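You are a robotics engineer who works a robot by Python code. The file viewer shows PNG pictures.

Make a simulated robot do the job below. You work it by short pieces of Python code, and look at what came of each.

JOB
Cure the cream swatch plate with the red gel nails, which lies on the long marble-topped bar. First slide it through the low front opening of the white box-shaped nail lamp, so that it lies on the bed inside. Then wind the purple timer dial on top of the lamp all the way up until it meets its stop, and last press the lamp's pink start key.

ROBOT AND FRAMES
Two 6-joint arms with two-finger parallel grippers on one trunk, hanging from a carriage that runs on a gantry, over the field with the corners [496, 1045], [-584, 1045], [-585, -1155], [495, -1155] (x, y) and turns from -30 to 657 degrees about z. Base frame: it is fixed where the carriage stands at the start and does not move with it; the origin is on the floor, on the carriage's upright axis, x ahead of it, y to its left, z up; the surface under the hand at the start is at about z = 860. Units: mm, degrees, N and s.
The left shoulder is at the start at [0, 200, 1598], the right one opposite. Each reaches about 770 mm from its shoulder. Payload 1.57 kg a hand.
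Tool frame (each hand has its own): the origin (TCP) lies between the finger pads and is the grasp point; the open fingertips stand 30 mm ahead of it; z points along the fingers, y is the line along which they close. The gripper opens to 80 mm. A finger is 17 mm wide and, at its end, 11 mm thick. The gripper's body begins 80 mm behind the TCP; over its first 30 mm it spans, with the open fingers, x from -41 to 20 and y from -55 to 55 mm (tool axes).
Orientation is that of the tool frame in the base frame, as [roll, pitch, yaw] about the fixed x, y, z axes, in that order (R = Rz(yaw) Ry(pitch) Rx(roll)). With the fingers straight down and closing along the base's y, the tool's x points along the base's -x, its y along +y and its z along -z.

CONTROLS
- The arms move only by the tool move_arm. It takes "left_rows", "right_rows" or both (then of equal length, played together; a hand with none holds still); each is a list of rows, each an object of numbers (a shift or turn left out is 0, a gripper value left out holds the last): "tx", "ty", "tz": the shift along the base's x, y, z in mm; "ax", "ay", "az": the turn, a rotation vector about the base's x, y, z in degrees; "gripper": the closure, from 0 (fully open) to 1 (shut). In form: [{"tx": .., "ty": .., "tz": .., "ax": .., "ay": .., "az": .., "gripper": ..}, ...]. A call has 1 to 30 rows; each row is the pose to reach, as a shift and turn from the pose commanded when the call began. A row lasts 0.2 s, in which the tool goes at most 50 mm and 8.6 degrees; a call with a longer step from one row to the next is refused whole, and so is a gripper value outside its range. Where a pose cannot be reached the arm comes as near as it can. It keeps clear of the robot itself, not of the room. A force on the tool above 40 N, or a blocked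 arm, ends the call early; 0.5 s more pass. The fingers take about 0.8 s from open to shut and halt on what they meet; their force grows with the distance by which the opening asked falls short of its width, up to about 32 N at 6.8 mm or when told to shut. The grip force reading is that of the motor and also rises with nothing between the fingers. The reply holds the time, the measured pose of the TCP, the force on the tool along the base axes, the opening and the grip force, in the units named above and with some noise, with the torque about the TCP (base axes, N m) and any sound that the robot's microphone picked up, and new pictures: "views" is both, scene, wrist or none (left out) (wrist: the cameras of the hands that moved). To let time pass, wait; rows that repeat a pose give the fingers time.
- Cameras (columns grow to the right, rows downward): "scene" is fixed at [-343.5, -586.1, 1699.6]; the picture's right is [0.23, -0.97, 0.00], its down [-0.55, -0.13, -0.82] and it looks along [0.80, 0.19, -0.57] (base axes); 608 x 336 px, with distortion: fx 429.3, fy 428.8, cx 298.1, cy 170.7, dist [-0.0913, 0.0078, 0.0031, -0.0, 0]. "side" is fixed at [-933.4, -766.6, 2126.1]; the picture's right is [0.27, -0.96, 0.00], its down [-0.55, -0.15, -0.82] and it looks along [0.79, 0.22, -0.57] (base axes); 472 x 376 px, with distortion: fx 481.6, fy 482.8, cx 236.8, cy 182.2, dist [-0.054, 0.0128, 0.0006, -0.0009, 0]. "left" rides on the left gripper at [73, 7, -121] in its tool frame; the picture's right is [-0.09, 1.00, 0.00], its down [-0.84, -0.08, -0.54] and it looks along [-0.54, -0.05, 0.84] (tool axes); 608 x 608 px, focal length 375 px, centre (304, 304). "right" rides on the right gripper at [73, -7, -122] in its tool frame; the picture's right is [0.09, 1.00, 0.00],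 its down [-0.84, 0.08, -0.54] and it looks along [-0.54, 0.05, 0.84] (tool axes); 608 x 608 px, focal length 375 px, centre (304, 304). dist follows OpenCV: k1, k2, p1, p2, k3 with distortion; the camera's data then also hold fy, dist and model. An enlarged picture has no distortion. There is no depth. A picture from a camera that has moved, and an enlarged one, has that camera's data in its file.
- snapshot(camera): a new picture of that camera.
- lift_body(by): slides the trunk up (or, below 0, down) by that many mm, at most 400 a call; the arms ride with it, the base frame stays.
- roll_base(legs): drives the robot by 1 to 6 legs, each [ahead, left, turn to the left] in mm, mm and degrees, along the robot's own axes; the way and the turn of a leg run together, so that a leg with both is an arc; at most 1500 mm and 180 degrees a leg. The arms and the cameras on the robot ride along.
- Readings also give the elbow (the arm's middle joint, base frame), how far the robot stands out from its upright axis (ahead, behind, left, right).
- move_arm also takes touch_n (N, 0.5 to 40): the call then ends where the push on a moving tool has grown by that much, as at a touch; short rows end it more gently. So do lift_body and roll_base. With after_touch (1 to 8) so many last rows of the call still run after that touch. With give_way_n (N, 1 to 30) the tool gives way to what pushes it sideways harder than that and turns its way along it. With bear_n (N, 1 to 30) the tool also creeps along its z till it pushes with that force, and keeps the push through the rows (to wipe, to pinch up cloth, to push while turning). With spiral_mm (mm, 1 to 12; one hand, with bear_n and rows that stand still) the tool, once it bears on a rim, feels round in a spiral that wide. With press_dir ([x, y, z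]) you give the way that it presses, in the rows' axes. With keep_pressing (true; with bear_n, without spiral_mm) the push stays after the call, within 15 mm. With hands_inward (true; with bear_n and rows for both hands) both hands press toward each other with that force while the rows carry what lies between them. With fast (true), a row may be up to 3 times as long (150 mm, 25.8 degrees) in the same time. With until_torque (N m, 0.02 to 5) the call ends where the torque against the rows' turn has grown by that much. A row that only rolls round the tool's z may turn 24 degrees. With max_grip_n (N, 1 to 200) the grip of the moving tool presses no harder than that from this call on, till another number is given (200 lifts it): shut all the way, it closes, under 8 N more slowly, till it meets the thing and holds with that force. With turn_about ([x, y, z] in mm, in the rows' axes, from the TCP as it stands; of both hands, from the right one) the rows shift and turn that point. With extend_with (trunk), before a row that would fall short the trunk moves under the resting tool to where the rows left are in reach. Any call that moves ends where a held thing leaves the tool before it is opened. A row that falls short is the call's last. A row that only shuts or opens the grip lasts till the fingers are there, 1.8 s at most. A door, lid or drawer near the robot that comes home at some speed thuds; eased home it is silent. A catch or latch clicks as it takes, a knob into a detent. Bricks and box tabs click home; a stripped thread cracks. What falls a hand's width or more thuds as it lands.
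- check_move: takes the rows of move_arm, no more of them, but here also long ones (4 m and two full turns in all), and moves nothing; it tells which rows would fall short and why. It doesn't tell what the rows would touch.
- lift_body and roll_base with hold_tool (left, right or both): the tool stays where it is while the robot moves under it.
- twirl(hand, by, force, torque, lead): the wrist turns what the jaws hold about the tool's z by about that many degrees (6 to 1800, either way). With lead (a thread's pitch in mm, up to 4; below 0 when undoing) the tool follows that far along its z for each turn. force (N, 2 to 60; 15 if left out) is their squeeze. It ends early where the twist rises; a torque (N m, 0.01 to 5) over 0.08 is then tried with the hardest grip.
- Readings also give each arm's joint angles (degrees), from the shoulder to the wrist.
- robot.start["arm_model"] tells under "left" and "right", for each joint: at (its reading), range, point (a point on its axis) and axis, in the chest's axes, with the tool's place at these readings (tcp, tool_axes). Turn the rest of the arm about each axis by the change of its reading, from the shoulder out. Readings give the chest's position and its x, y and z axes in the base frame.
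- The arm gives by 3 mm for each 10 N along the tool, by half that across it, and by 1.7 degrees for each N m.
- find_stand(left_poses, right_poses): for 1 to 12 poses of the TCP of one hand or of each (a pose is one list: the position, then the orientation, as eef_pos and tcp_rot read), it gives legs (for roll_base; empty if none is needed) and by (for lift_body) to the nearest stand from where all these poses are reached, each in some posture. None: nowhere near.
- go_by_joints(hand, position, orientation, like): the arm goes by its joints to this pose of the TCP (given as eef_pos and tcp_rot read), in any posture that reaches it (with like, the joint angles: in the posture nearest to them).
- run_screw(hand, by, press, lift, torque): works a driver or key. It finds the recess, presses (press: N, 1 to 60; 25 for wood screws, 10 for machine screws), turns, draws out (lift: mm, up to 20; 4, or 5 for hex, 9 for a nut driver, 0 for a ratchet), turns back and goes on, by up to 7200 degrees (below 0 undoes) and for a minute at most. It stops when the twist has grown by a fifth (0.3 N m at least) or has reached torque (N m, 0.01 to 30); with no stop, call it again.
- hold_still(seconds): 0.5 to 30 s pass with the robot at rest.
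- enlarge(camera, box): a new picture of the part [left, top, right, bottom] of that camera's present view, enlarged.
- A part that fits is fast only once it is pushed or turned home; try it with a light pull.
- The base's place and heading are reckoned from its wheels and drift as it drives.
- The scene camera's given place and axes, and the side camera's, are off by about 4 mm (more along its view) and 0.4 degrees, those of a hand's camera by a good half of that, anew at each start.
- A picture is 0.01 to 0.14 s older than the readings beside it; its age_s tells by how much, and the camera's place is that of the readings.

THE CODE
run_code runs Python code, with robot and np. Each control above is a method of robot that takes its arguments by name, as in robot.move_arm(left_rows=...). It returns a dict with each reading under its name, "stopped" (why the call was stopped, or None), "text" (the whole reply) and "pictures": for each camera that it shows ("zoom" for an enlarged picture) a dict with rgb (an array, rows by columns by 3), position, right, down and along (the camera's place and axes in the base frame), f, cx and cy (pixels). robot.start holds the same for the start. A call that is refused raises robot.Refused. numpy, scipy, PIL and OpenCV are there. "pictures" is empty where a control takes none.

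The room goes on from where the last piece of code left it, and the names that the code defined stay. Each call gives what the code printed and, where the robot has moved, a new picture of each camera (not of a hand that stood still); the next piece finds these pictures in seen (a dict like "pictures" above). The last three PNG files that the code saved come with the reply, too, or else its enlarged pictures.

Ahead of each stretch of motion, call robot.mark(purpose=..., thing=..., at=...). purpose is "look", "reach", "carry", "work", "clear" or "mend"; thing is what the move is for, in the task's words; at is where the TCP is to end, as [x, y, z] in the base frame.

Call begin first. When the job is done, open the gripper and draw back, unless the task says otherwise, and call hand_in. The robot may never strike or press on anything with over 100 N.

Request:
begin()

```text
The code runs in /workdir/runs/start0.
time: 0.0
left_eef_pos: [419.3, 199.2, 1033.7]
left_tcp_rot: [179.9, -0.1, -180.0]
left_wrist_force: [0.2, 0.0, 0.8]
left_wrist_torque: [-0.01, -0.07, 0.0]
left_gripper_width: 79.9
left_gripper_force: 0.0
left_joint angles: [0.0, 48.0, 0.0, 7.0, 0.0, -55.0, 0.0]
left_elbow: [251.0, 199.1, 1417.8]
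right_eef_pos: [362.3, -414.1, 1033.9]
right_tcp_rot: [-180.0, 0.0, 180.0]
right_wrist_force: [0.1, 0.5, -0.2]
right_wrist_torque: [0.01, 0.0, 0.0]
right_gripper_width: 80.0
right_gripper_force: 0.1
right_joint angles: [30.7, 47.9, 0.0, 7.1, 0.0, -55.0, -30.7]
right_elbow: [212.7, -324.5, 1419.6]
trunk travel left (down, up): [-598.0, 38.0]
robot x, y, heading: [2.2, -1.1, 0.2]
stands out: [461.0, 94.0, 263.0, 469.0]
chest position: [0.4, -0.7, 1598.6]
chest axes: [[1.0, 0.0, 0.0], [0.0, 1.0, 0.0], [0.0, 0.0, 1.0]]
at 0 s; pictures: scene, right, left, side
```

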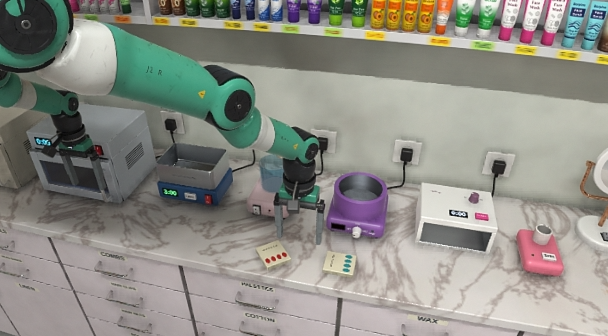

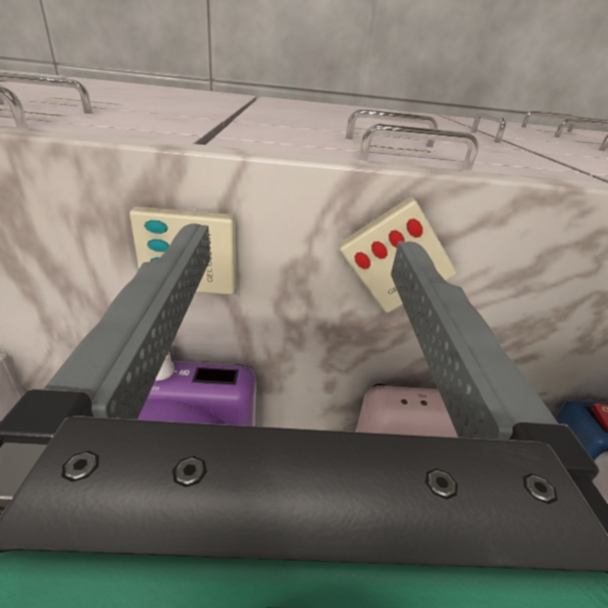

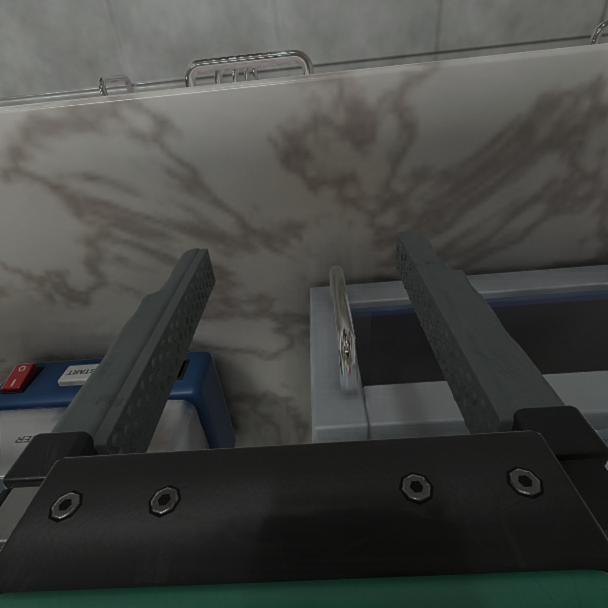

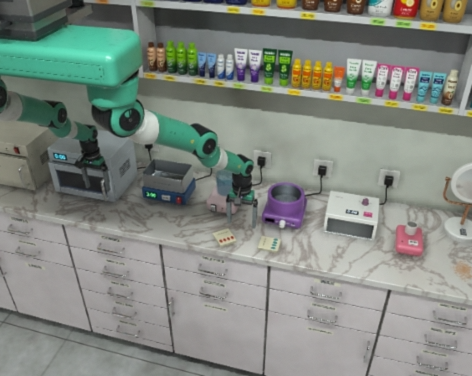

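```python
import numpy as np, cv2, json
from PIL import Image
print({k:(v if k not in('pictures',) else None) for k,v in robot.start.items()})
for k,p in robot.start['pictures'].items():
    print(k,{a:b for a,b in p.items() if a!='rgb'})
Z={}
Z['lamp']=robot.enlarge(camera='scene',box=[400,165,510,265])['pictures']['zoom']
Z['plate']=robot.enlarge(camera='scene',box=[245,225,305,285])['pictures']['zoom']
Z['lamp_side']=robot.enlarge(camera='side',box=[312,175,392,255])['pictures']['zoom']
for k,p in Z.items():
    print(k,p['rgb'].shape,{a:b for a,b in p.items() if a!='rgb'})
```

```text
{'stopped': None, 'text': 'time: 0.0\nleft_eef_pos: [419.3, 199.2, 1033.7]\nleft_tcp_rot: [179.9, -0.1, -180.0]\nleft_wrist_force: [0.2, 0.0, 0.8]\nleft_wrist_torque: [-0.01, -0.07, 0.0]\nleft_gripper_width: 79.9\nleft_gripper_force: 0.0\nleft_joint angles: [0.0, 48.0, 0.0, 7.0, 0.0, -55.0, 0.0]\nleft_elbow: [251.0, 199.1, 1417.8]\nright_eef_pos: [362.3, -414.1, 1033.9]\nright_tcp_rot: [-180.0, 0.0, 180.0]\nright_wrist_force: [0.1, 0.5, -0.2]\nright_wrist_torque: [0.01, 0.0, 0.0]\nright_gripper_width: 80.0\nright_gripper_force: 0.1\nright_joint angles: [30.7, 47.9, 0.0, 7.1, 0.0, -55.0, -30.7]\nright_elbow: [212.7, -324.5, 1419.6]\ntrunk travel left (down, up): [-598.0, 38.0]\nrobot x, y, heading: [2.2, -1.1, 0.2]\nstands out: [461.0, 94.0, 263.0, 469.0]\nchest position: [0.4, -0.7, 1598.6]\nchest axes: [[1.0, 0.0, 0.0], [0.0, 1.0, 0.0], [0.0, 0.0, 1.0]]', 'time': 0.0, 'left_eef_pos': [419.3, 199.2, 1033.7], 'left_tcp_rot': [179.9, -0.1, -180.0], 'left_wrist_force': [0.2, 0.0, 0.8], 'left_wrist_torque': [-0.01, -0.07, 0.0], 'left_gripper_width': 79.9, 'left_gripper_force': 0.0, 'left_joint angles': [0.0, 48.0, 0.0, 7.0, 0.0, -55.0, 0.0], 'left_elbow': [251.0, 199.1, 1417.8], 'right_eef_pos':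 [362.3, -414.1, 1033.9], 'right_tcp_rot': [-180.0, 0.0, 180.0], 'right_wrist_force': [0.1, 0.5, -0.2], 'right_wrist_torque': [0.01, 0.0, 0.0], 'right_gripper_width': 80.0, 'right_gripper_force': 0.1, 'right_joint angles': [30.7, 47.9, 0.0, 7.1, 0.0, -55.0, -30.7], 'right_elbow': [212.7, -324.5, 1419.6], 'trunk travel left (down, up)': [-598.0, 38.0], 'robot x, y, heading': [2.2, -1.1, 0.2], 'stands out': [461.0, 94.0, 263.0, 469.0], 'chest position': [0.4, -0.7, 1598.6], 'chest axes': [[1.0, 0.0, 0.0], [0.0, 1.0, 0.0], [0.0, 0.0, 1.0]], 'pictures': None, 'arm_model': {'left': {'at': [0.02, 47.97, 0.0, 6.95, 0.04, -55.0, -0.03], 'range': [[-107.0, 107.0], [-66.0, 124.0], [0.0, 0.0], [2.0, 147.0], [-164.0, 164.0], [-55.0, 115.0], [-172.0, 172.0]], 'point': [[0.0, 199.6, 95.2], [0.0, 199.6, 0.0], [67.5, 199.6, -60.8], [247.4, 199.6, -177.9], [289.7, 199.7, -248.5], [420.6, 199.7, -340.4], [420.5, 199.7, -410.4]], 'axis': [[0.0, 0.0, 1.0], [0.0003, -1.0, 0.0], [0.0, 0.0, 0.0], [0.0003, -1.0, 0.0], [-0.8184, -0.0002, 0.5746], [0.0007, -1.0, 0.0006], [0.0013, 0.0006, 1.0]], 'slides': [False, False, False, False, False, False, False], 'tcp': [420.3, 199.6, -565.4], 'tool_axes': [[-1.0, -0.0002, 0.0013], [-0.0002, 1.0, -0.0006], [-0.0013, -0.0006, -1.0]]}, 'right': {'at': [30.68, 47.95, 0.0, 7.06, -0.01, -55.0, -30.67], 'range': [[-107.0, 107.0], [-66.0, 124.0], [0.0, 0.0], [2.0, 147.0], [-164.0, 164.0], [-55.0, 115.0], [-172.0, 172.0]], 'point': [[0.0, -199.6, 95.2], [0.0, -199.6, 0.0], [58.0, -234.0, -60.8], [212.7, -325.7, -178.0], [249.2, -347.4, -248.6], [361.8, -414.2, -340.2], [361.9, -414.3, -410.2]], 'axis': [[0.0, 0.0, -1.0], [-0.5102, -0.86, 0.0], [0.0, 0.0, 0.0], [-0.5102, -0.86, 0.0], [0.7046, -0.418, -0.5735], [-0.5102, -0.8601, 0.0001], [0.0001, -0.0001, -1.0]],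 'slides': [False, False, False, False, False, False, False], 'tcp': [361.9, -414.3, -565.2], 'tool_axes': [[-1.0, 0.0, -0.0001], [0.0, 1.0, -0.0001], [0.0001, -0.0001, -1.0]]}}}
scene {'position': array([-343.5, -586.1, 1699.6]), 'right': array([ 0.2348, -0.972 ,  0.    ]), 'down': array([-0.5496, -0.1328, -0.8248]), 'along': array([ 0.8017,  0.1937, -0.5654]), 'f': 429.3, 'cx': 298.1, 'cy': 170.7, 'fy': 428.8, 'dist': array([-0.0913,  0.0078,  0.0031, -0.    ,  0.    ]), 'model': 'radial', 'age_s': 0.076}
right {'position': array([ 289.3, -421.7, 1153.3]), 'right': array([-9.070e-02,  9.959e-01, -1.000e-04]), 'down': array([0.8378, 0.0763, 0.5407]), 'along': array([ 0.5384,  0.0489, -0.8412]), 'f': 375.2, 'cx': 304.0, 'cy': 304.0, 'age_s': 0.047}
left {'position': array([ 347.4,  207.1, 1157.4]), 'right': array([ 0.0925,  0.9957, -0.0014]), 'down': array([ 0.8375, -0.077 ,  0.541 ]), 'along': array([ 0.5386, -0.0512, -0.841 ]), 'f': 375.2, 'cx': 304.0, 'cy': 304.0, 'age_s': 0.035}
side {'position': array([-933.4, -766.6, 2126.1]), 'right': array([ 0.2694, -0.963 ,  0.    ]), 'down': array([-0.55  , -0.1538, -0.8209]), 'along': array([ 0.7906,  0.2211, -0.5711]), 'f': 481.6, 'cx': 236.8, 'cy': 182.2, 'fy': 482.8, 'dist': array([-0.054 ,  0.0128,  0.0006, -0.0009,  0.    ]), 'model': 'radial', 'age_s': 0.057}
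lamp (333, 608, 3) {'position': array([-343.5, -586.1, 1699.6]), 'right': array([ 0.2348, -0.972 ,  0.    ]), 'down': array([-0.5496, -0.1328, -0.8248]), 'along': array([ 0.8017,  0.1937, -0.5654]), 'f': 1392.2, 'cx': -214.9, 'cy': 19.9, 'age_s': 0.076}
plate (333, 608, 3) {'position': array([-343.5, -586.1, 1699.6]), 'right': array([ 0.2348, -0.972 ,  0.    ]), 'down': array([-0.5496, -0.1328, -0.8248]), 'along': array([ 0.8017,  0.1937, -0.5654]), 'f': 2353.8, 'cx': 431.3, 'cy': -298.1, 'age_s': 0.076}
lamp_side (376, 472, 3) {'position': array([-933.4, -766.6, 2126.1]), 'right': array([ 0.2694, -0.963 ,  0.    ]), 'down': array([-0.55  , -0.1538, -0.8209]), 'along': array([ 0.7906,  0.2211, -0.5711]), 'f': 2256.4, 'cx': -307.0, 'cy': 33.7, 'age_s': 0.057}
at 0 s; pictures: 002_zoom.png, 003_zoom.png, 004_zoom.png
```

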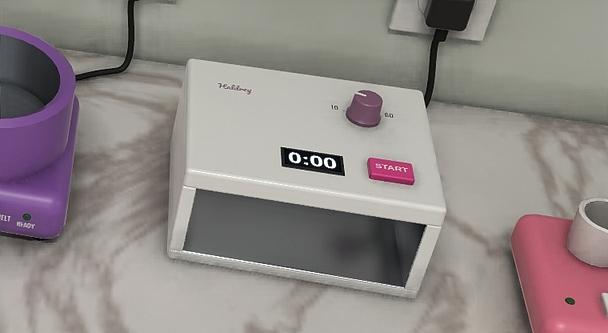

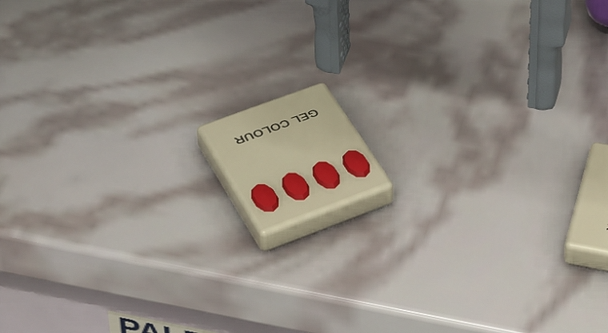

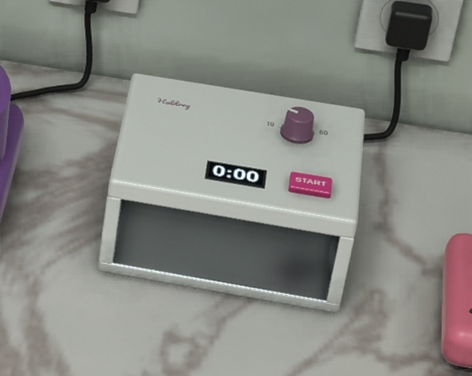

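```python
def ray(p,u,v):
    if 'dist' in p and p.get('dist') is not None:
        K=np.array([[p['f'],0,p['cx']],[0,p.get('fy',p['f']),p['cy']],[0,0,1]])
        xy=cv2.undistortPoints(np.array([[[u,v]]],float),K,np.array(p['dist'],float))[0,0]
    else:
        xy=np.array([(u-p['cx'])/p['f'],(v-p['cy'])/p.get('fy',p['f'])])
    d=np.array(p['right'])*xy[0]+np.array(p['down'])*xy[1]+np.array(p['along'])
    return np.array(p['position'],float),d/np.linalg.norm(d)
def onz(p,u,v,z):
    o,d=ray(p,u,v); return o+d*(z-o[2])/d[2]
def tri(obs):
    A=np.zeros((3,3));b=np.zeros(3);rs=[]
    for p,u,v in obs:
        o,d=ray(p,u,v);M=np.eye(3)-np.outer(d,d);A+=M;b+=M@o;rs.append((o,M))
    X=np.linalg.solve(A,b)
    return X,[round(float(np.linalg.norm(M@(X-o))),1) for o,M in rs]
def proj(p,X):
    X=np.array(X,float)-p['position']
    x=X@p['right']/(X@p['along']);y=X@p['down']/(X@p['along'])
    if p.get('dist') is not None:
        k1,k2,p1,p2,k3=p['dist'];r2=x*x+y*y;s=1+k1*r2+k2*r2*r2+k3*r2**3
        x,y=x*s+2*p1*x*y+p2*(r2+2*x*x),y*s+p1*(r2+2*y*y)+2*p2*x*y
    return np.array([p['f']*x+p['cx'],p.get('fy',p['f'])*y+p['cy']])
def save(p,name,scale=2,pts=None):
    im=cv2.resize(np.ascontiguousarray(p['rgb']),None,fx=scale,fy=scale,interpolation=cv2.INTER_CUBIC)
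    if pts is not None:
        for X in pts:
            u,v=proj(p,X); cv2.drawMarker(im,(int(round((u+.5)*scale-.5)),int(round((v+.5)*scale-.5))),(0,255,0),cv2.MARKER_CROSS,10,1)
    Image.fromarray(im).save(name)
np.set_printoptions(precision=1,suppress=True)
Z['plate_r']=robot.enlarge(camera='right',box=[330,185,470,325])['pictures']['zoom']
Z['lamp6']=robot.enlarge(camera='scene',box=[408,200,508,256])['pictures']['zoom']
Z['lamp6t']=robot.enlarge(camera='scene',box=[408,177,508,233])['pictures']['zoom']
save(Z['plate_r'],'a.png');save(Z['lamp6'],'b.png');save(Z['lamp6t'],'c.png')
```

```text
at 0 s; pictures: a.png, b.png, c.png
```

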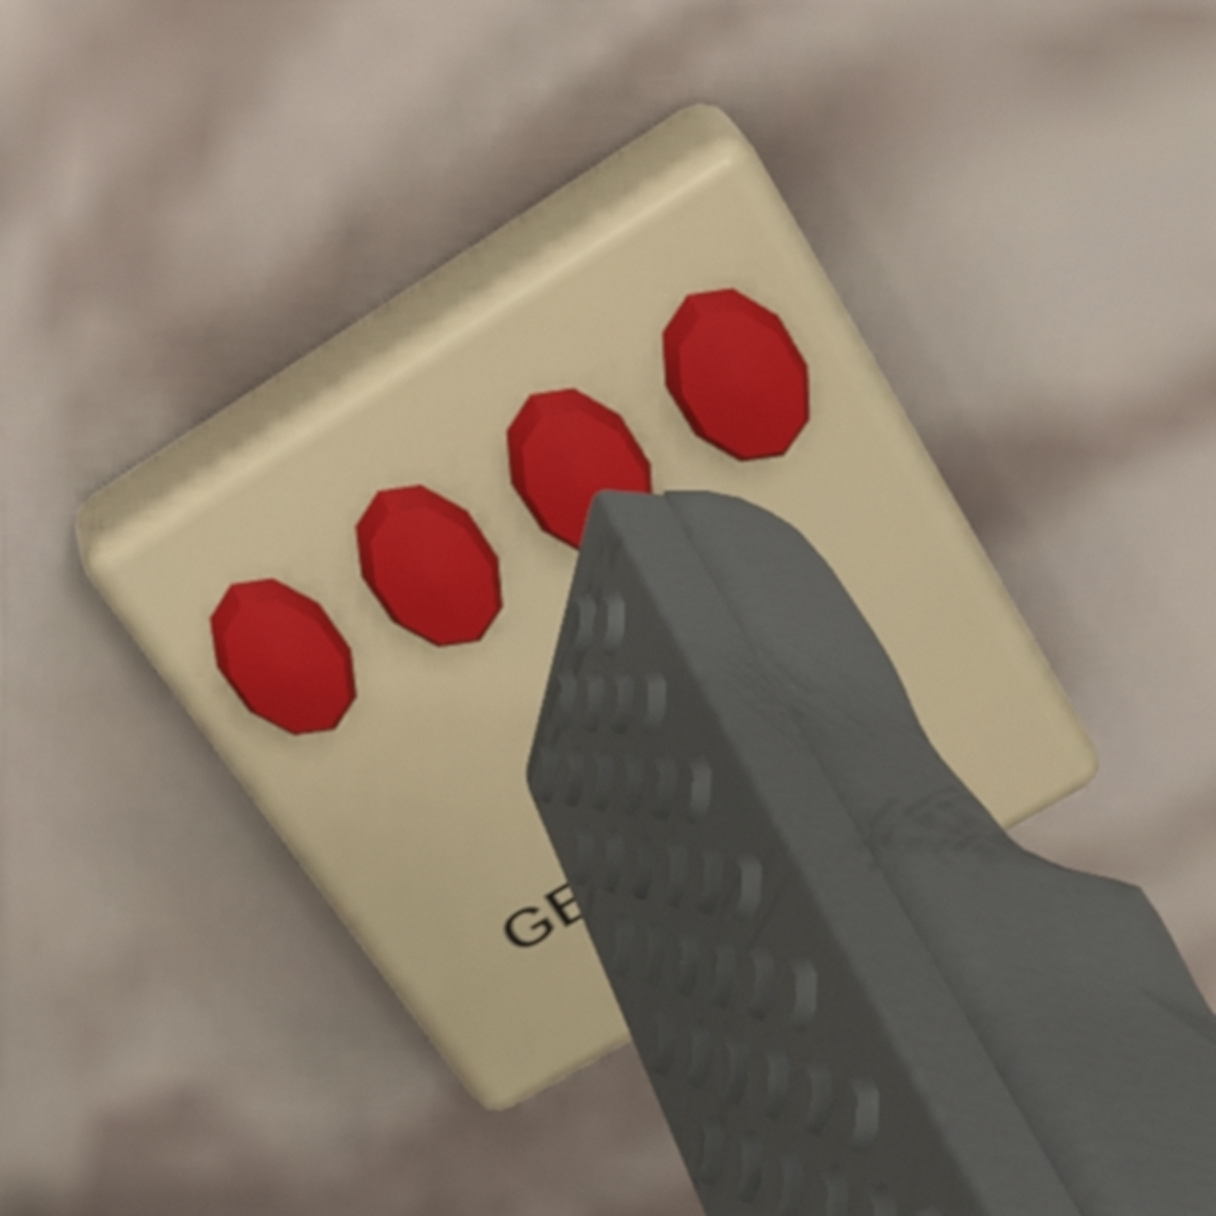

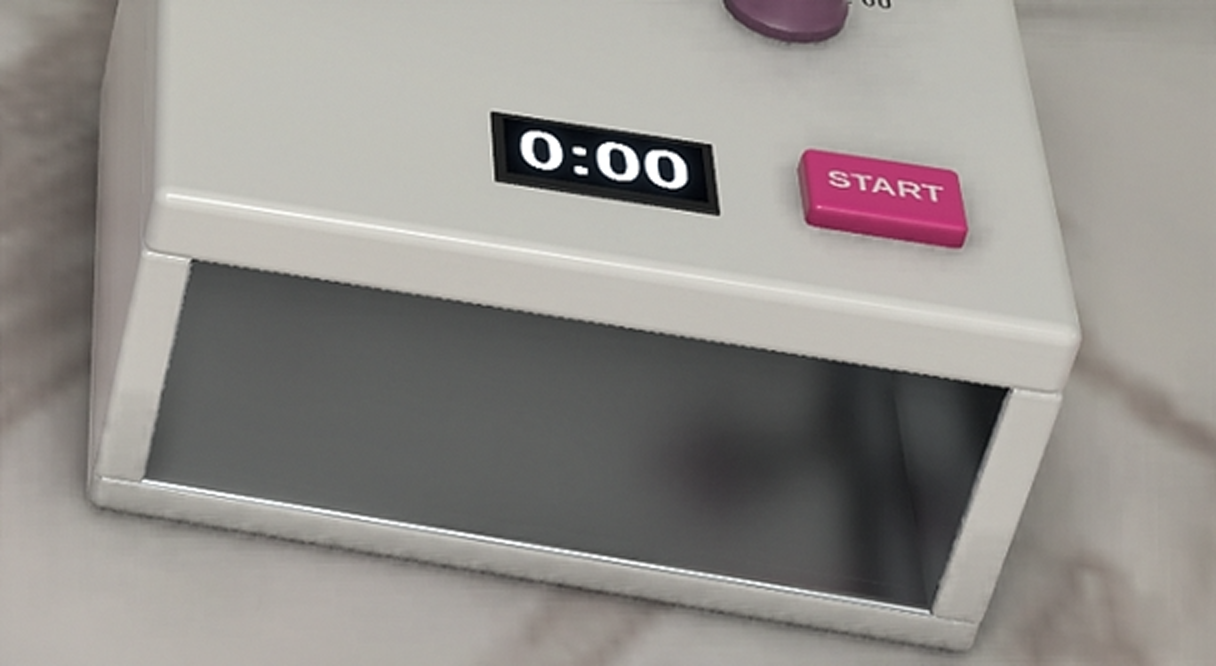

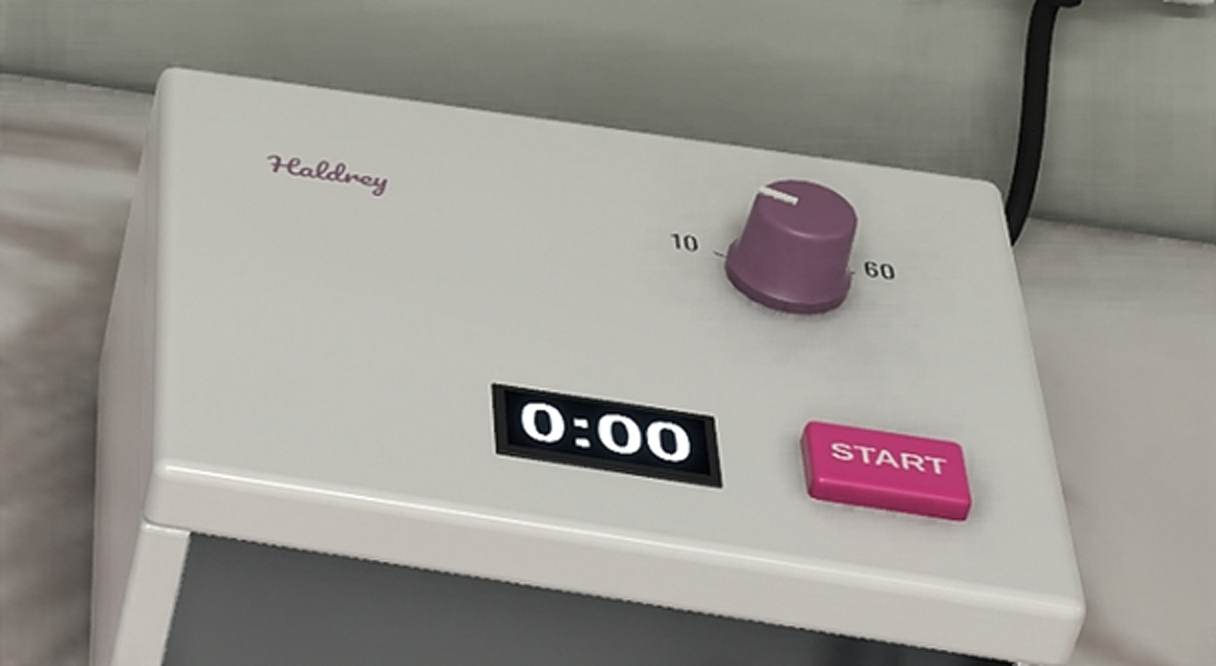

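```python
h=lambda u,v,s=2:((u+.5)/s-.5,(v+.5)/s-.5)
for a,b in [((264.5,197),(737,374)),((326,175),(430,566)),((356,163),(284,657)),((197,129),(1097,768)),((322,83),(495,1108)),((262,233),(735,150)),((392,184),(95,565)),((264,250),(708,102)),((394,200),(78,510))]:
    print(tri([(Z['plate'],*a),(Z['plate_r'],*h(*b))]))
print('lamp')
P=Z['lamp6'];S=Z['lamp_side'];T=Z['lamp6t']
for n,a,b in [('bl',(92,503),(99,269)),('br',(972,650),(338,311)),('open bl',(146,480),(113,262)),('open br',(931,612),(327,301)),('open tl',(191,260),(121,199)),('open tr',(1009,388),(339,237)),('top fl',(160,195),(109,181)),('top fr',(1078,330),(358,222)),('disp tl',(491,111),(207,160)),('disp br',(720,215),(265,189)),('start',(886,186),(311,182))]:
    print(n,tri([(P,*h(*a)),(S,*b)]),onz(P,*h(*a),860),onz(S,*b,860))
for n,a,b in [('top bl',(166,68),(133,73)),('top br',(1000,184),(364,110)),('dial top',(806,210),(299,114))]:
    print(n,tri([(T,*h(*a)),(S,*b)]))
```

```text
(array([ 380.6, -333.3,  900. ]), [1.1, 1.1])
(array([ 398.3, -356.8,  902.8]), [0.0, 0.0])
(array([ 406.5, -368.5,  905.4]), [0.5, 0.5])
(array([ 415.6, -290. ,  897.8]), [2.5, 2.5])
(array([ 443.9, -343. ,  915.1]), [0.8, 0.8])
(array([ 363.7, -336.8,  895. ]), [0.8, 0.8])
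(array([ 402.1, -385.8,  900.3]), [1.5, 1.5])
(array([ 362.8, -337.2,  885.3]), [0.4, 0.4])
(array([ 401.4, -386.7,  890.8]), [1.6, 1.6])
lamp
bl (array([ 603. , -704.1,  835.4]), [0.0, 0.0]) [ 575.9 -700.7  860. ] [ 573.7 -705.3  860. ]
br (array([ 590.6, -905.8,  845.6]), [0.3, 0.3]) [ 574.3 -900.2  860. ] [ 573.9 -904.3  860. ]
open bl (array([ 600.9, -715.2,  847.6]), [0.1, 0.1]) [ 587.1 -713.3  860. ] [ 586.1 -715.7  860. ]
open br (array([ 595.2, -895.8,  850.8]), [0.0, 0.0]) [ 585.  -892.4  860. ] [ 584.3 -894.9  860. ]
open tl (array([ 602.9, -714.6,  916.6]), [0.4, 0.4]) [ 671.9 -724.   860. ] [ 674.  -712.1  860. ]
open tr (array([ 590.6, -894.2,  925.3]), [0.6, 0.6]) [ 670.5 -920.5  860. ] [ 672.5 -901.   860. ]
top fl (array([ 592.4, -703.2,  942.4]), [1.0, 1.0]) [ 696.1 -716.3  860. ] [ 696.9 -698.7  860. ]
top fr (array([ 600. , -907.2,  937.1]), [0.9, 0.9]) [ 697.  -940.1  860. ] [ 697.9 -916.1  860. ]
disp tl (array([ 641.8, -779.8,  943.4]), [0.7, 0.7]) [ 751.7 -801.4  860. ] [ 751.6 -780.7  860. ]
disp br (array([ 617. , -830.1,  941.8]), [0.7, 0.7]) [ 721.9 -856.7  860. ] [ 722.9 -834.4  860. ]
start (array([ 627.2, -866. ,  949.3]), [0.8, 0.8]) [ 744.1 -899.7  860. ] [ 744.3 -873.5  860. ]
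top bl (array([ 753.6, -704.5,  942.8]), [1.2, 1.2])
top br (array([ 746. , -905.4,  947.1]), [1.0, 1.0])
dial top (array([ 692.5, -849.5,  969.5]), [0.6, 0.6])
at 0 s; pictures: none, as the robot has not moved
```

```python
print({a:b for a,b in Z['plate_r'].items() if a!='rgb'},Z['plate_r']['rgb'].shape)
for z in (860,872,885,900):
    A=[onz(Z['plate'],*a,z) for a in [(264.5,197),(356,163),(197,129),(322,83),(392,184),(262,233)]]
    B=[onz(Z['plate_r'],*h(*a),z) for a in [(737,374),(284,657),(1097,768),(495,1108),(95,565),(735,150)]]
    print(z)
    for Q in (A,B):
        print(np.array(Q)[:,:2].ravel(),np.array([np.linalg.norm(Q[i]-Q[j]) for i,j in [(0,1),(2,3),(3,4),(4,5),(5,2)]]))
Z['cy_r']=robot.enlarge(camera='right',box=[115,185,255,325])['pictures']['zoom']
Z['cy']=robot.enlarge(camera='scene',box=[300,235,400,315])['pictures']['zoom']
Z['pl_side']=robot.enlarge(camera='side',box=[205,210,285,275])['pictures']['zoom']
save(Z['cy_r'],'a.png');save(Z['cy'],'b.png');save(Z['pl_side'],'c.png')
```

```text
{'position': array([ 289.3, -421.7, 1153.3]), 'right': array([-0.1,  1. , -0. ]), 'down': array([0.8, 0.1, 0.5]), 'along': array([ 0.5,  0. , -0.8]), 'f': 1629.5, 'cx': -112.9, 'cy': 516.8, 'age_s': 0.047} (608, 608, 3)
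860
[ 417.2 -319.5  449.4 -356.5  453.3 -273.4  499.5 -325.   439.9 -377.2
  394.8 -325.1] [49.1 69.4 79.2 69.  78.1]
[ 394.8 -320.7  428.  -358.2  432.8 -273.7  479.4 -325.9  419.8 -378.4
  373.7 -326.2] [50.1 70.  79.4 69.6 79. ]
872
[ 406.3 -323.3  438.1 -359.8  441.9 -277.8  487.5 -328.8  428.7 -380.2
  384.2 -328.8] [48.4 68.4 78.1 68.  77. ]
[ 390.5 -324.8  422.3 -360.8  426.9 -279.8  471.6 -329.8  414.5 -380.1
  370.3 -330.1] [48.  67.1 76.2 66.7 75.8]
885
[ 394.6 -327.4  425.8 -363.4  429.6 -282.7  474.4 -332.8  416.6 -383.4
  372.8 -332.8] [47.6 67.3 76.8 66.9 75.8]
[ 385.8 -329.3  416.1 -363.6  420.6 -286.3  463.2 -334.1  408.7 -382.1
  366.5 -334.3] [45.8 64.  72.6 63.7 72.3]
900
[ 381.  -332.2  411.6 -367.5  415.3 -288.3  459.4 -337.5  402.6 -387.1
  359.6 -337.5] [46.7 66.1 75.4 65.7 74.4]
[ 380.4 -334.4  409.1 -366.9  413.2 -293.9  453.5 -339.   402.  -384.3
  362.2 -339.2] [43.3 60.4 68.6 60.1 68.2]
at 0 s; pictures: a.png, b.png, c.png
```

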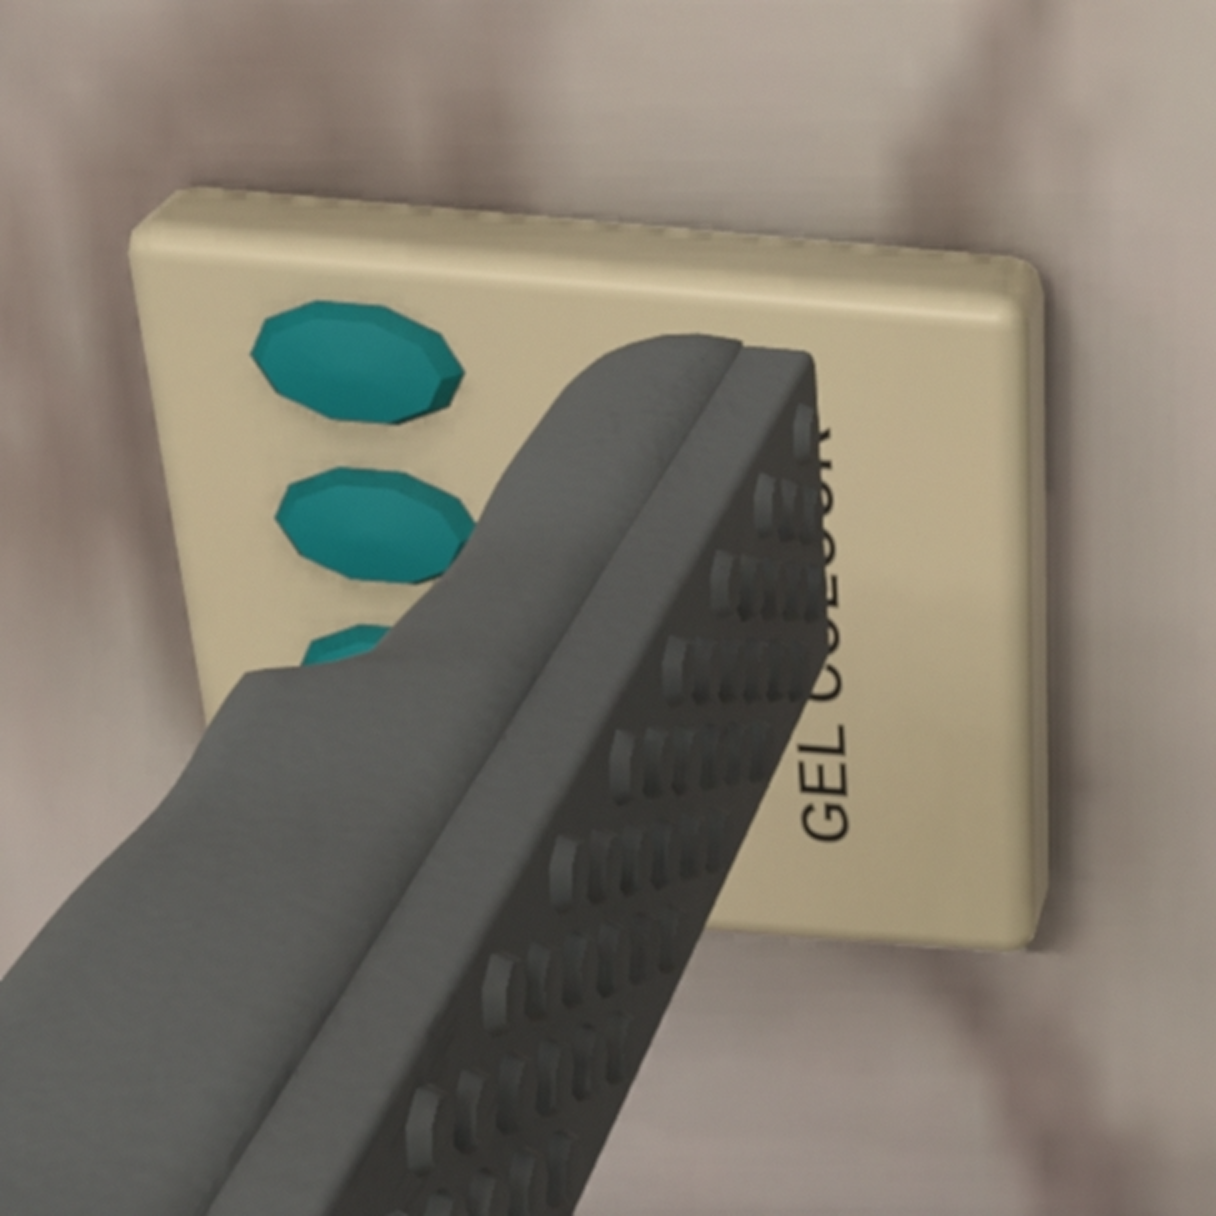

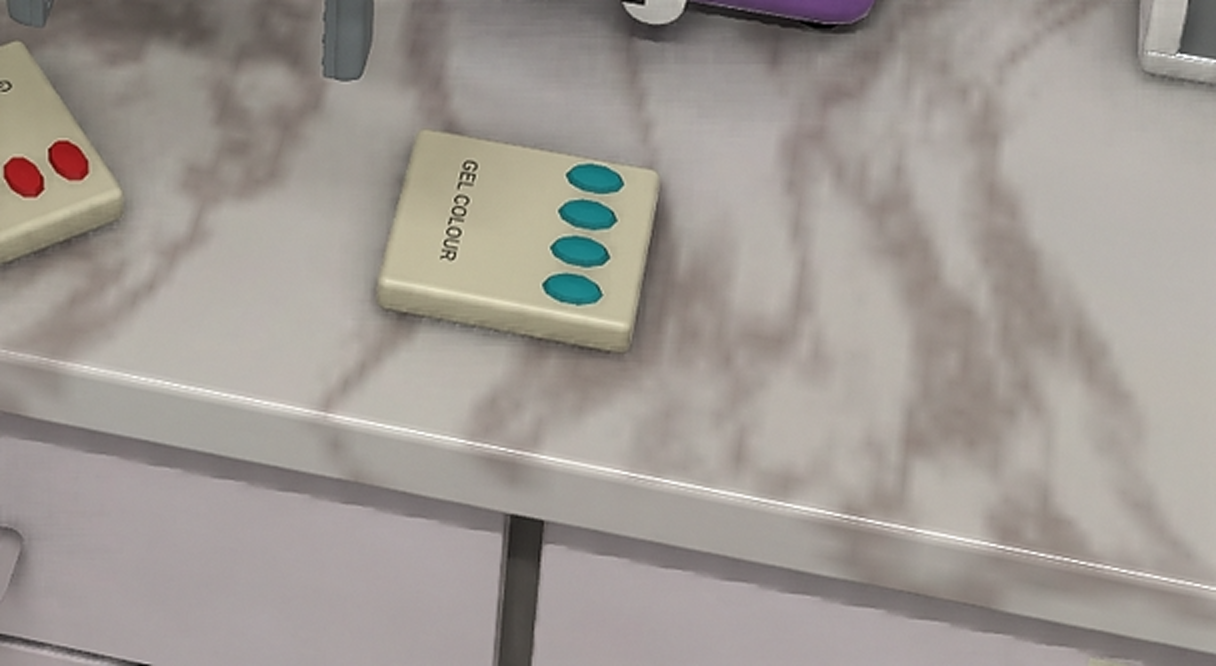

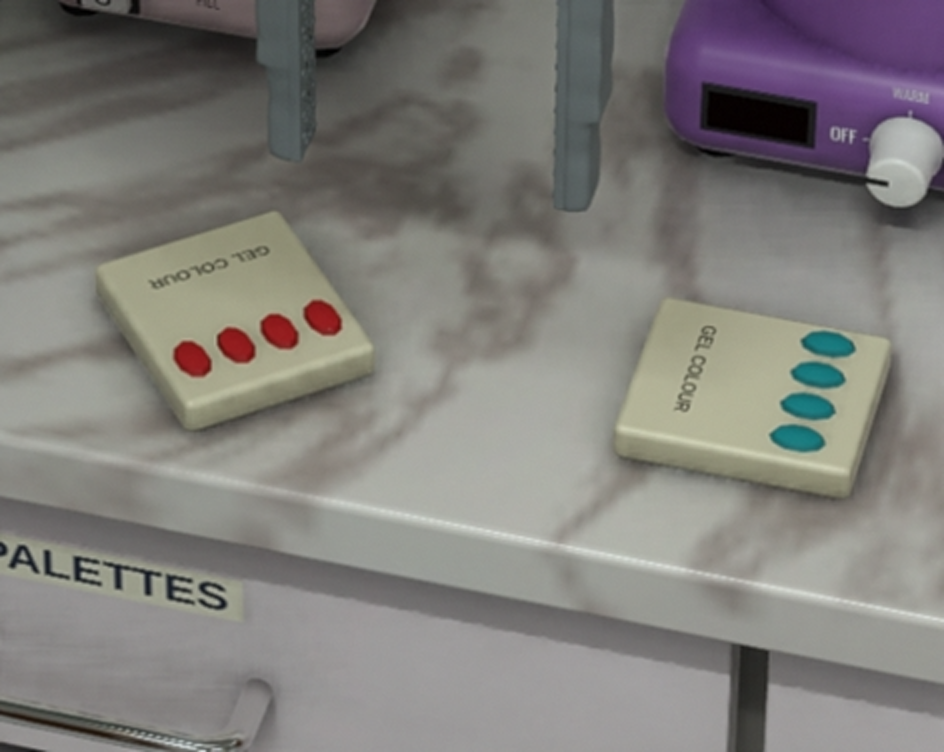

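```python
tcp=np.array(robot.start['right_eef_pos'])
tips=[tcp+[sx*8.5,sy*w,-30] for sx in(-1,1) for sy in(-1,1) for w in (40,51)]
Z['f_sc']=robot.enlarge(camera='scene',box=[255,200,345,256])['pictures']['zoom']
save(Z['f_sc'],'a.png',pts=tips);save(Z['pl_side'],'b.png',pts=tips);save(robot.start['pictures']['right'],'c.png',pts=tips)
```

```text
at 0 s; pictures: a.png, b.png, c.png
```

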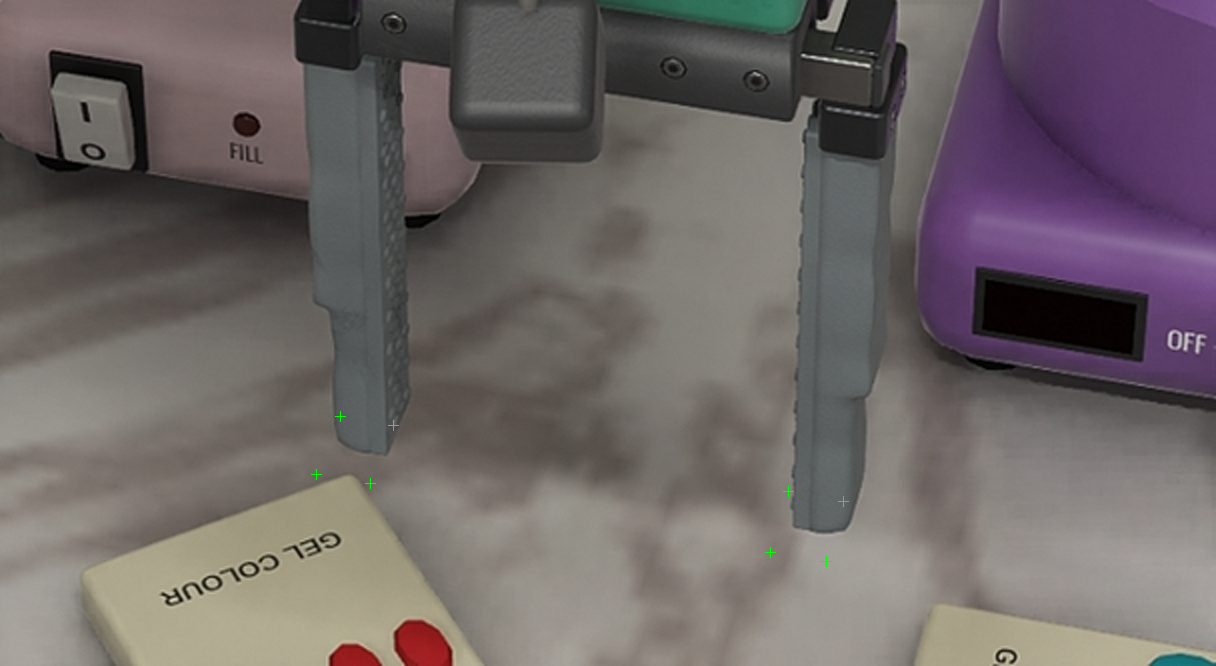

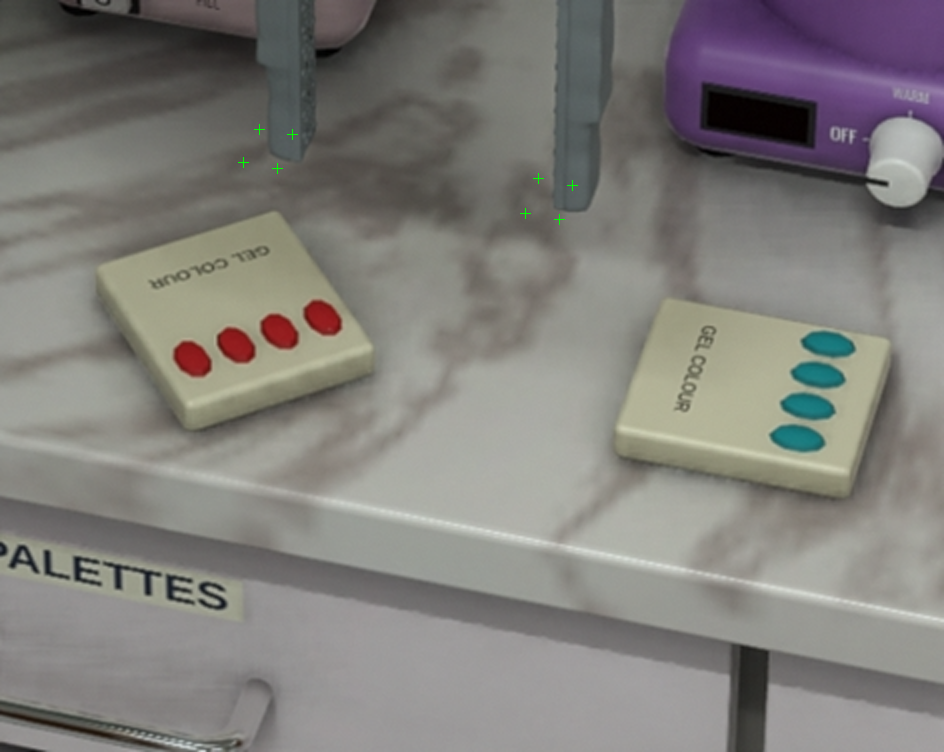

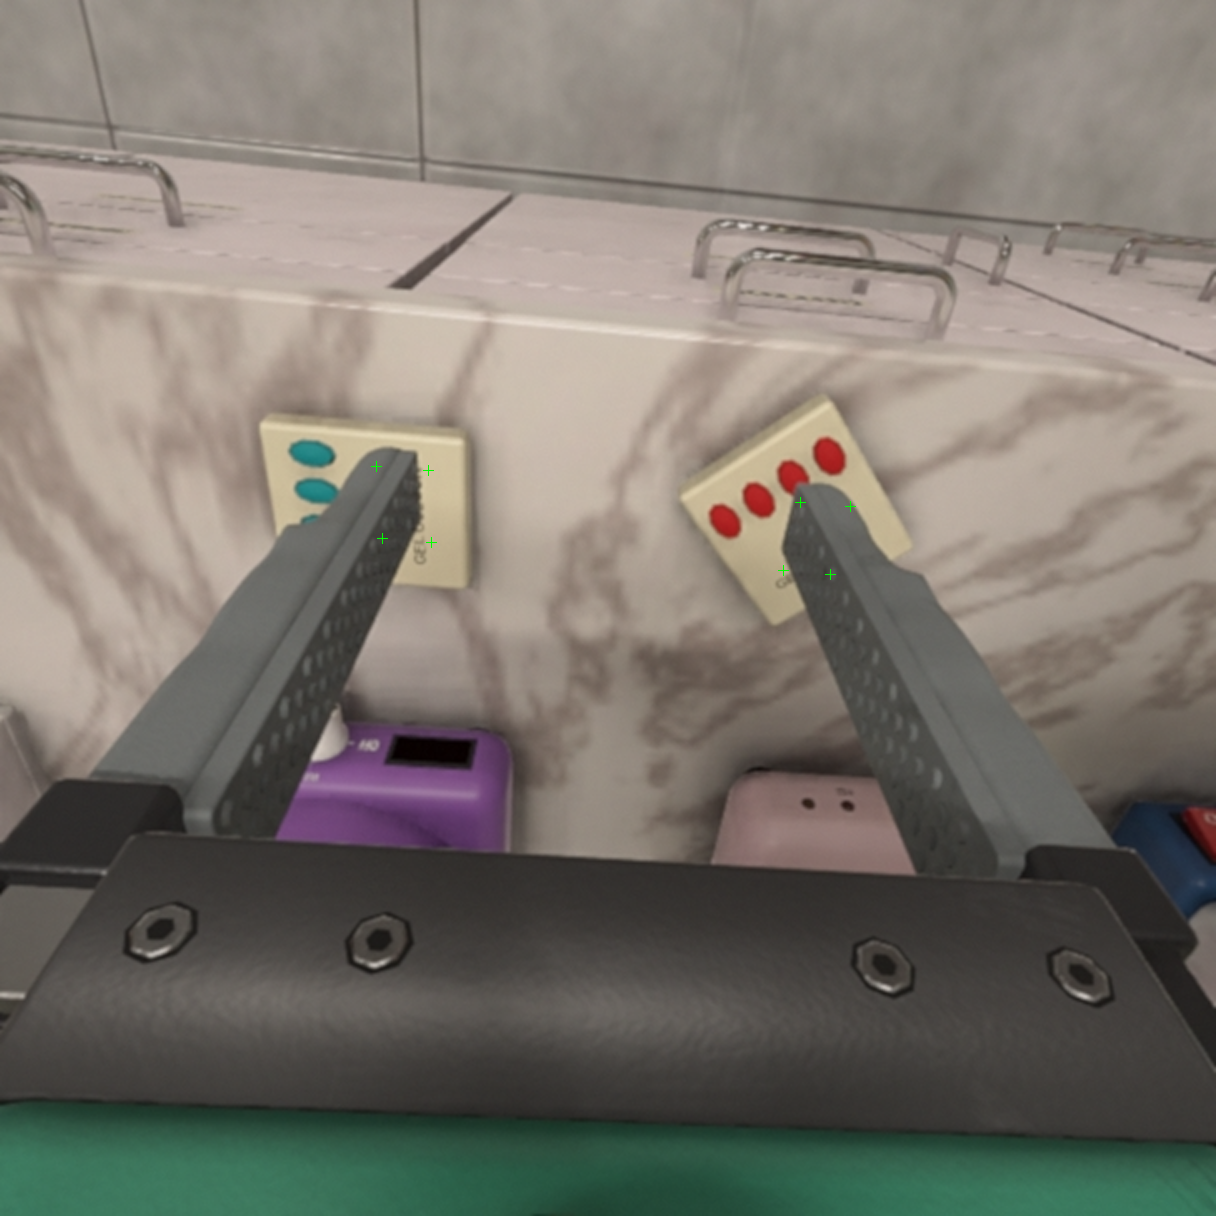

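```python
from scipy.spatial.transform import Rotation as Rot, Slerp
from scipy.optimize import least_squares
def corr(p,c):
    # c: 3 shifts, 3 turns (deg) in the camera's own axes
    B=np.array([p['right'],p['down'],p['along']],float).T
    U,_,Vt=np.linalg.svd(B);B=U@Vt
    q=dict(p);q['position']=np.array(p['position'])+B@c[:3]
    B2=B@Rot.from_rotvec(np.radians(c[3:6])).as_matrix()
    q['right'],q['down'],q['along']=B2.T
    return q
R0=robot.start['pictures']['right']
def lampP(L,a,b,c):
    # a depth from the front, b to the left from the middle, c absolute z
    t=np.radians(L[2]);return np.array([L[0]+a*np.cos(t)-b*np.sin(t),L[1]+a*np.sin(t)+b*np.cos(t),c])
def res(x):
    cs,cd,cr=x[0:6],x[6:12],x[12:18]
    zt,zn=x[18:20];L=x[20:23];W,D,Wo,zb,zo,zT=x[23:29];N=x[29:].reshape(-1,2)
    r=[]
    def ob(p,c,X,uv,s=2,sig=.5):
        q=corr(p,c);d=np.linalg.norm(X-q['position'])
        r.extend((proj(q,X)-h(*uv,s))*d/p['f']/sig)
    for X,a,b,c in [(tcp+[-8.5,41,-30],(387,455),(302,161),(799,483)),(tcp+[-8.5,-41,-30],(793,527),(554,209),(416,452))]:
        ob(Z['f_sc'],cs,X,a,sig=1);ob(Z['pl_side'],cd,X,b,sig=1);ob(R0,cr,X,c,sig=1)
    for i,(a,b,c) in enumerate([((264.5,197),(192,358),(737,374)),((356,163),(323,317),(284,657))]):
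        X=np.r_[N[i],zn];ob(Z['plate'],cs,X,a,1);ob(Z['pl_side'],cd,X,b);ob(Z['plate_r'],cr,X,c)
    for i,(a,b,c) in enumerate([((572,289),(797,438),(357,362)),((580,251),(807,406),(379,525))]):
        X=np.r_[N[2+i],zn];ob(Z['cy'],cs,X,a);ob(Z['pl_side'],cd,X,b);ob(Z['cy_r'],cr,X,c)
    for X,a,b in [((0,W/2,zt),(88,505),(97,270)),((0,-W/2,zt),(974,652),(339,312)),((0,Wo/2,zb),(146,480),(113,262)),((0,-Wo/2,zb),(931,612),(327,301)),((0,Wo/2,zo),(191,260),(121,199)),((0,-Wo/2,zo),(1009,388),(339,237)),((0,W/2,zT),(154,192),(108,180)),((0,-W/2,zT),(1083,330),(359,222))]:
        ob(P,cs,lampP(L,*X),a,sig=.8);ob(S,cd,lampP(L,*X),b,1,sig=1)
    for X,a,b in [((D,W/2,zT),(162,65),(132,72)),((D,-W/2,zT),(1001,182),(365,109))]:
        ob(T,cs,lampP(L,*X),a,sig=.8);ob(S,cd,lampP(L,*X),b,1,sig=1)
    r.extend(cs/[3,3,5,.3,.3,.3]);r.extend(cd/[3,3,5,.3,.3,.3]);r.extend(cr/[2,2,3,.2,.2,.2])
    r.append((zt-860)/5);r.append((zn-zt-13)/1.5)
    return np.array(r)
x0=np.r_[np.zeros(18),860,873,570,-800,0,200,150,178,869,937,955,395,-325,425,-360,390,-530,405,-530]
s=least_squares(res,x0);x=s.x
np.set_printoptions(precision=2,suppress=True)
print(s.cost,x[:6],x[6:12],x[12:18],x[18:20],x[20:23],x[23:29],x[29:],sep='\n')
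cs,cd,cr=x[0:6],x[6:12],x[12:18];L0=x[20:23];zT=x[28]
Tc=corr(T,cs);Sc=corr(S,cd)
print('dial base',onz(Tc,*h(788,273),zT+1),'key',onz(Tc,*h(888,462),zT+6))
for z in (18,20,22,24,26): print(z,onz(Tc,*h(806,210),zT+z),onz(Sc,299,114,zT+z))
print('dial dia',np.linalg.norm(onz(Tc,*h(755,203),zT+22)-onz(Tc,*h(857,218),zT+22)),np.linalg.norm(onz(Tc,*h(726,262),zT+2)-onz(Tc,*h(851,282),zT+2)))
print('ticks',onz(Tc,*h(718,254),zT),onz(Tc,*h(853,272),zT),onz(Tc,*h(684,242),zT),onz(Tc,*h(880,271),zT))
print('key corners',[onz(Tc,*h(*a),zT+6) for a in [(806,421),(962,442),(971,505),(812,481)]])
Pr=corr(Z['plate_r'],cr)
print('plate',[onz(Pr,*h(*a),x[19]-1.5) for a in [(1105,775),(492,1116),(82,568),(742,140)]])
print('counter edge',[onz(corr(R0,cr),*h(*a),860) for a in [(100,282),(600,328),(1100,378)]])
Z['sh1']=robot.enlarge(camera='scene',box=[380,0,608,125])['pictures']['zoom']
Z['sh2']=robot.enlarge(camera='side',box=[290,30,472,175])['pictures']['zoom']
save(Z['sh1'],'a.png');save(Z['sh2'],'b.png')
```

```text
10.77059990130263
[-0.03  1.38 -3.17 -0.2  -0.25 -0.15]
[-1.14 -0.03  1.64 -0.06 -0.23 -0.02]
[ 1.29  3.46 -0.12 -0.15  0.1   0.15]
[862.06 875.28]
[ 564.82 -795.43   -0.03]
[199.59 157.06 176.53 872.56 941.63 960.16]
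[ 393.88 -322.56  425.52 -358.69  410.41 -525.06  426.45 -525.03]
dial base [ 670.39 -841.13  961.16] key [ 597.38 -854.97  966.16]
18 [ 673.05 -841.59  978.16] [ 673.79 -839.54  978.16]
20 [ 670.22 -840.88  980.16] [ 670.99 -839.41  980.16]
22 [ 667.4  -840.17  982.16] [ 668.19 -839.28  982.16]
24 [ 664.57 -839.47  984.16] [ 665.39 -839.15  984.16]
26 [ 661.75 -838.76  986.16] [ 662.59 -839.02  986.16]
dial dia 22.68959212802523 28.101414430677945
ticks [ 675.41 -825.9   960.16] [ 675.87 -856.51  960.16] [ 678.32 -818.36  960.16] [ 677.81 -862.79  960.16]
key corners [array([ 607.91, -838.43,  966.16]), array([ 608.65, -871.93,  966.16]), array([ 586.41, -871.31,  966.16]), array([ 586.47, -837.78,  966.16])]
plate [array([ 431.68, -276.02,  873.78]), array([ 476.78, -327.44,  873.78]), array([ 418.61, -378.96,  873.78]), array([ 373.08, -327.2 ,  873.78])]
counter edge [array([ 356.99, -599.9 ,  860.  ]), array([ 356.82, -416.75,  860.  ]), array([ 358.13, -220.15,  860.  ])]
at 0 s; pictures: a.png, b.png
```

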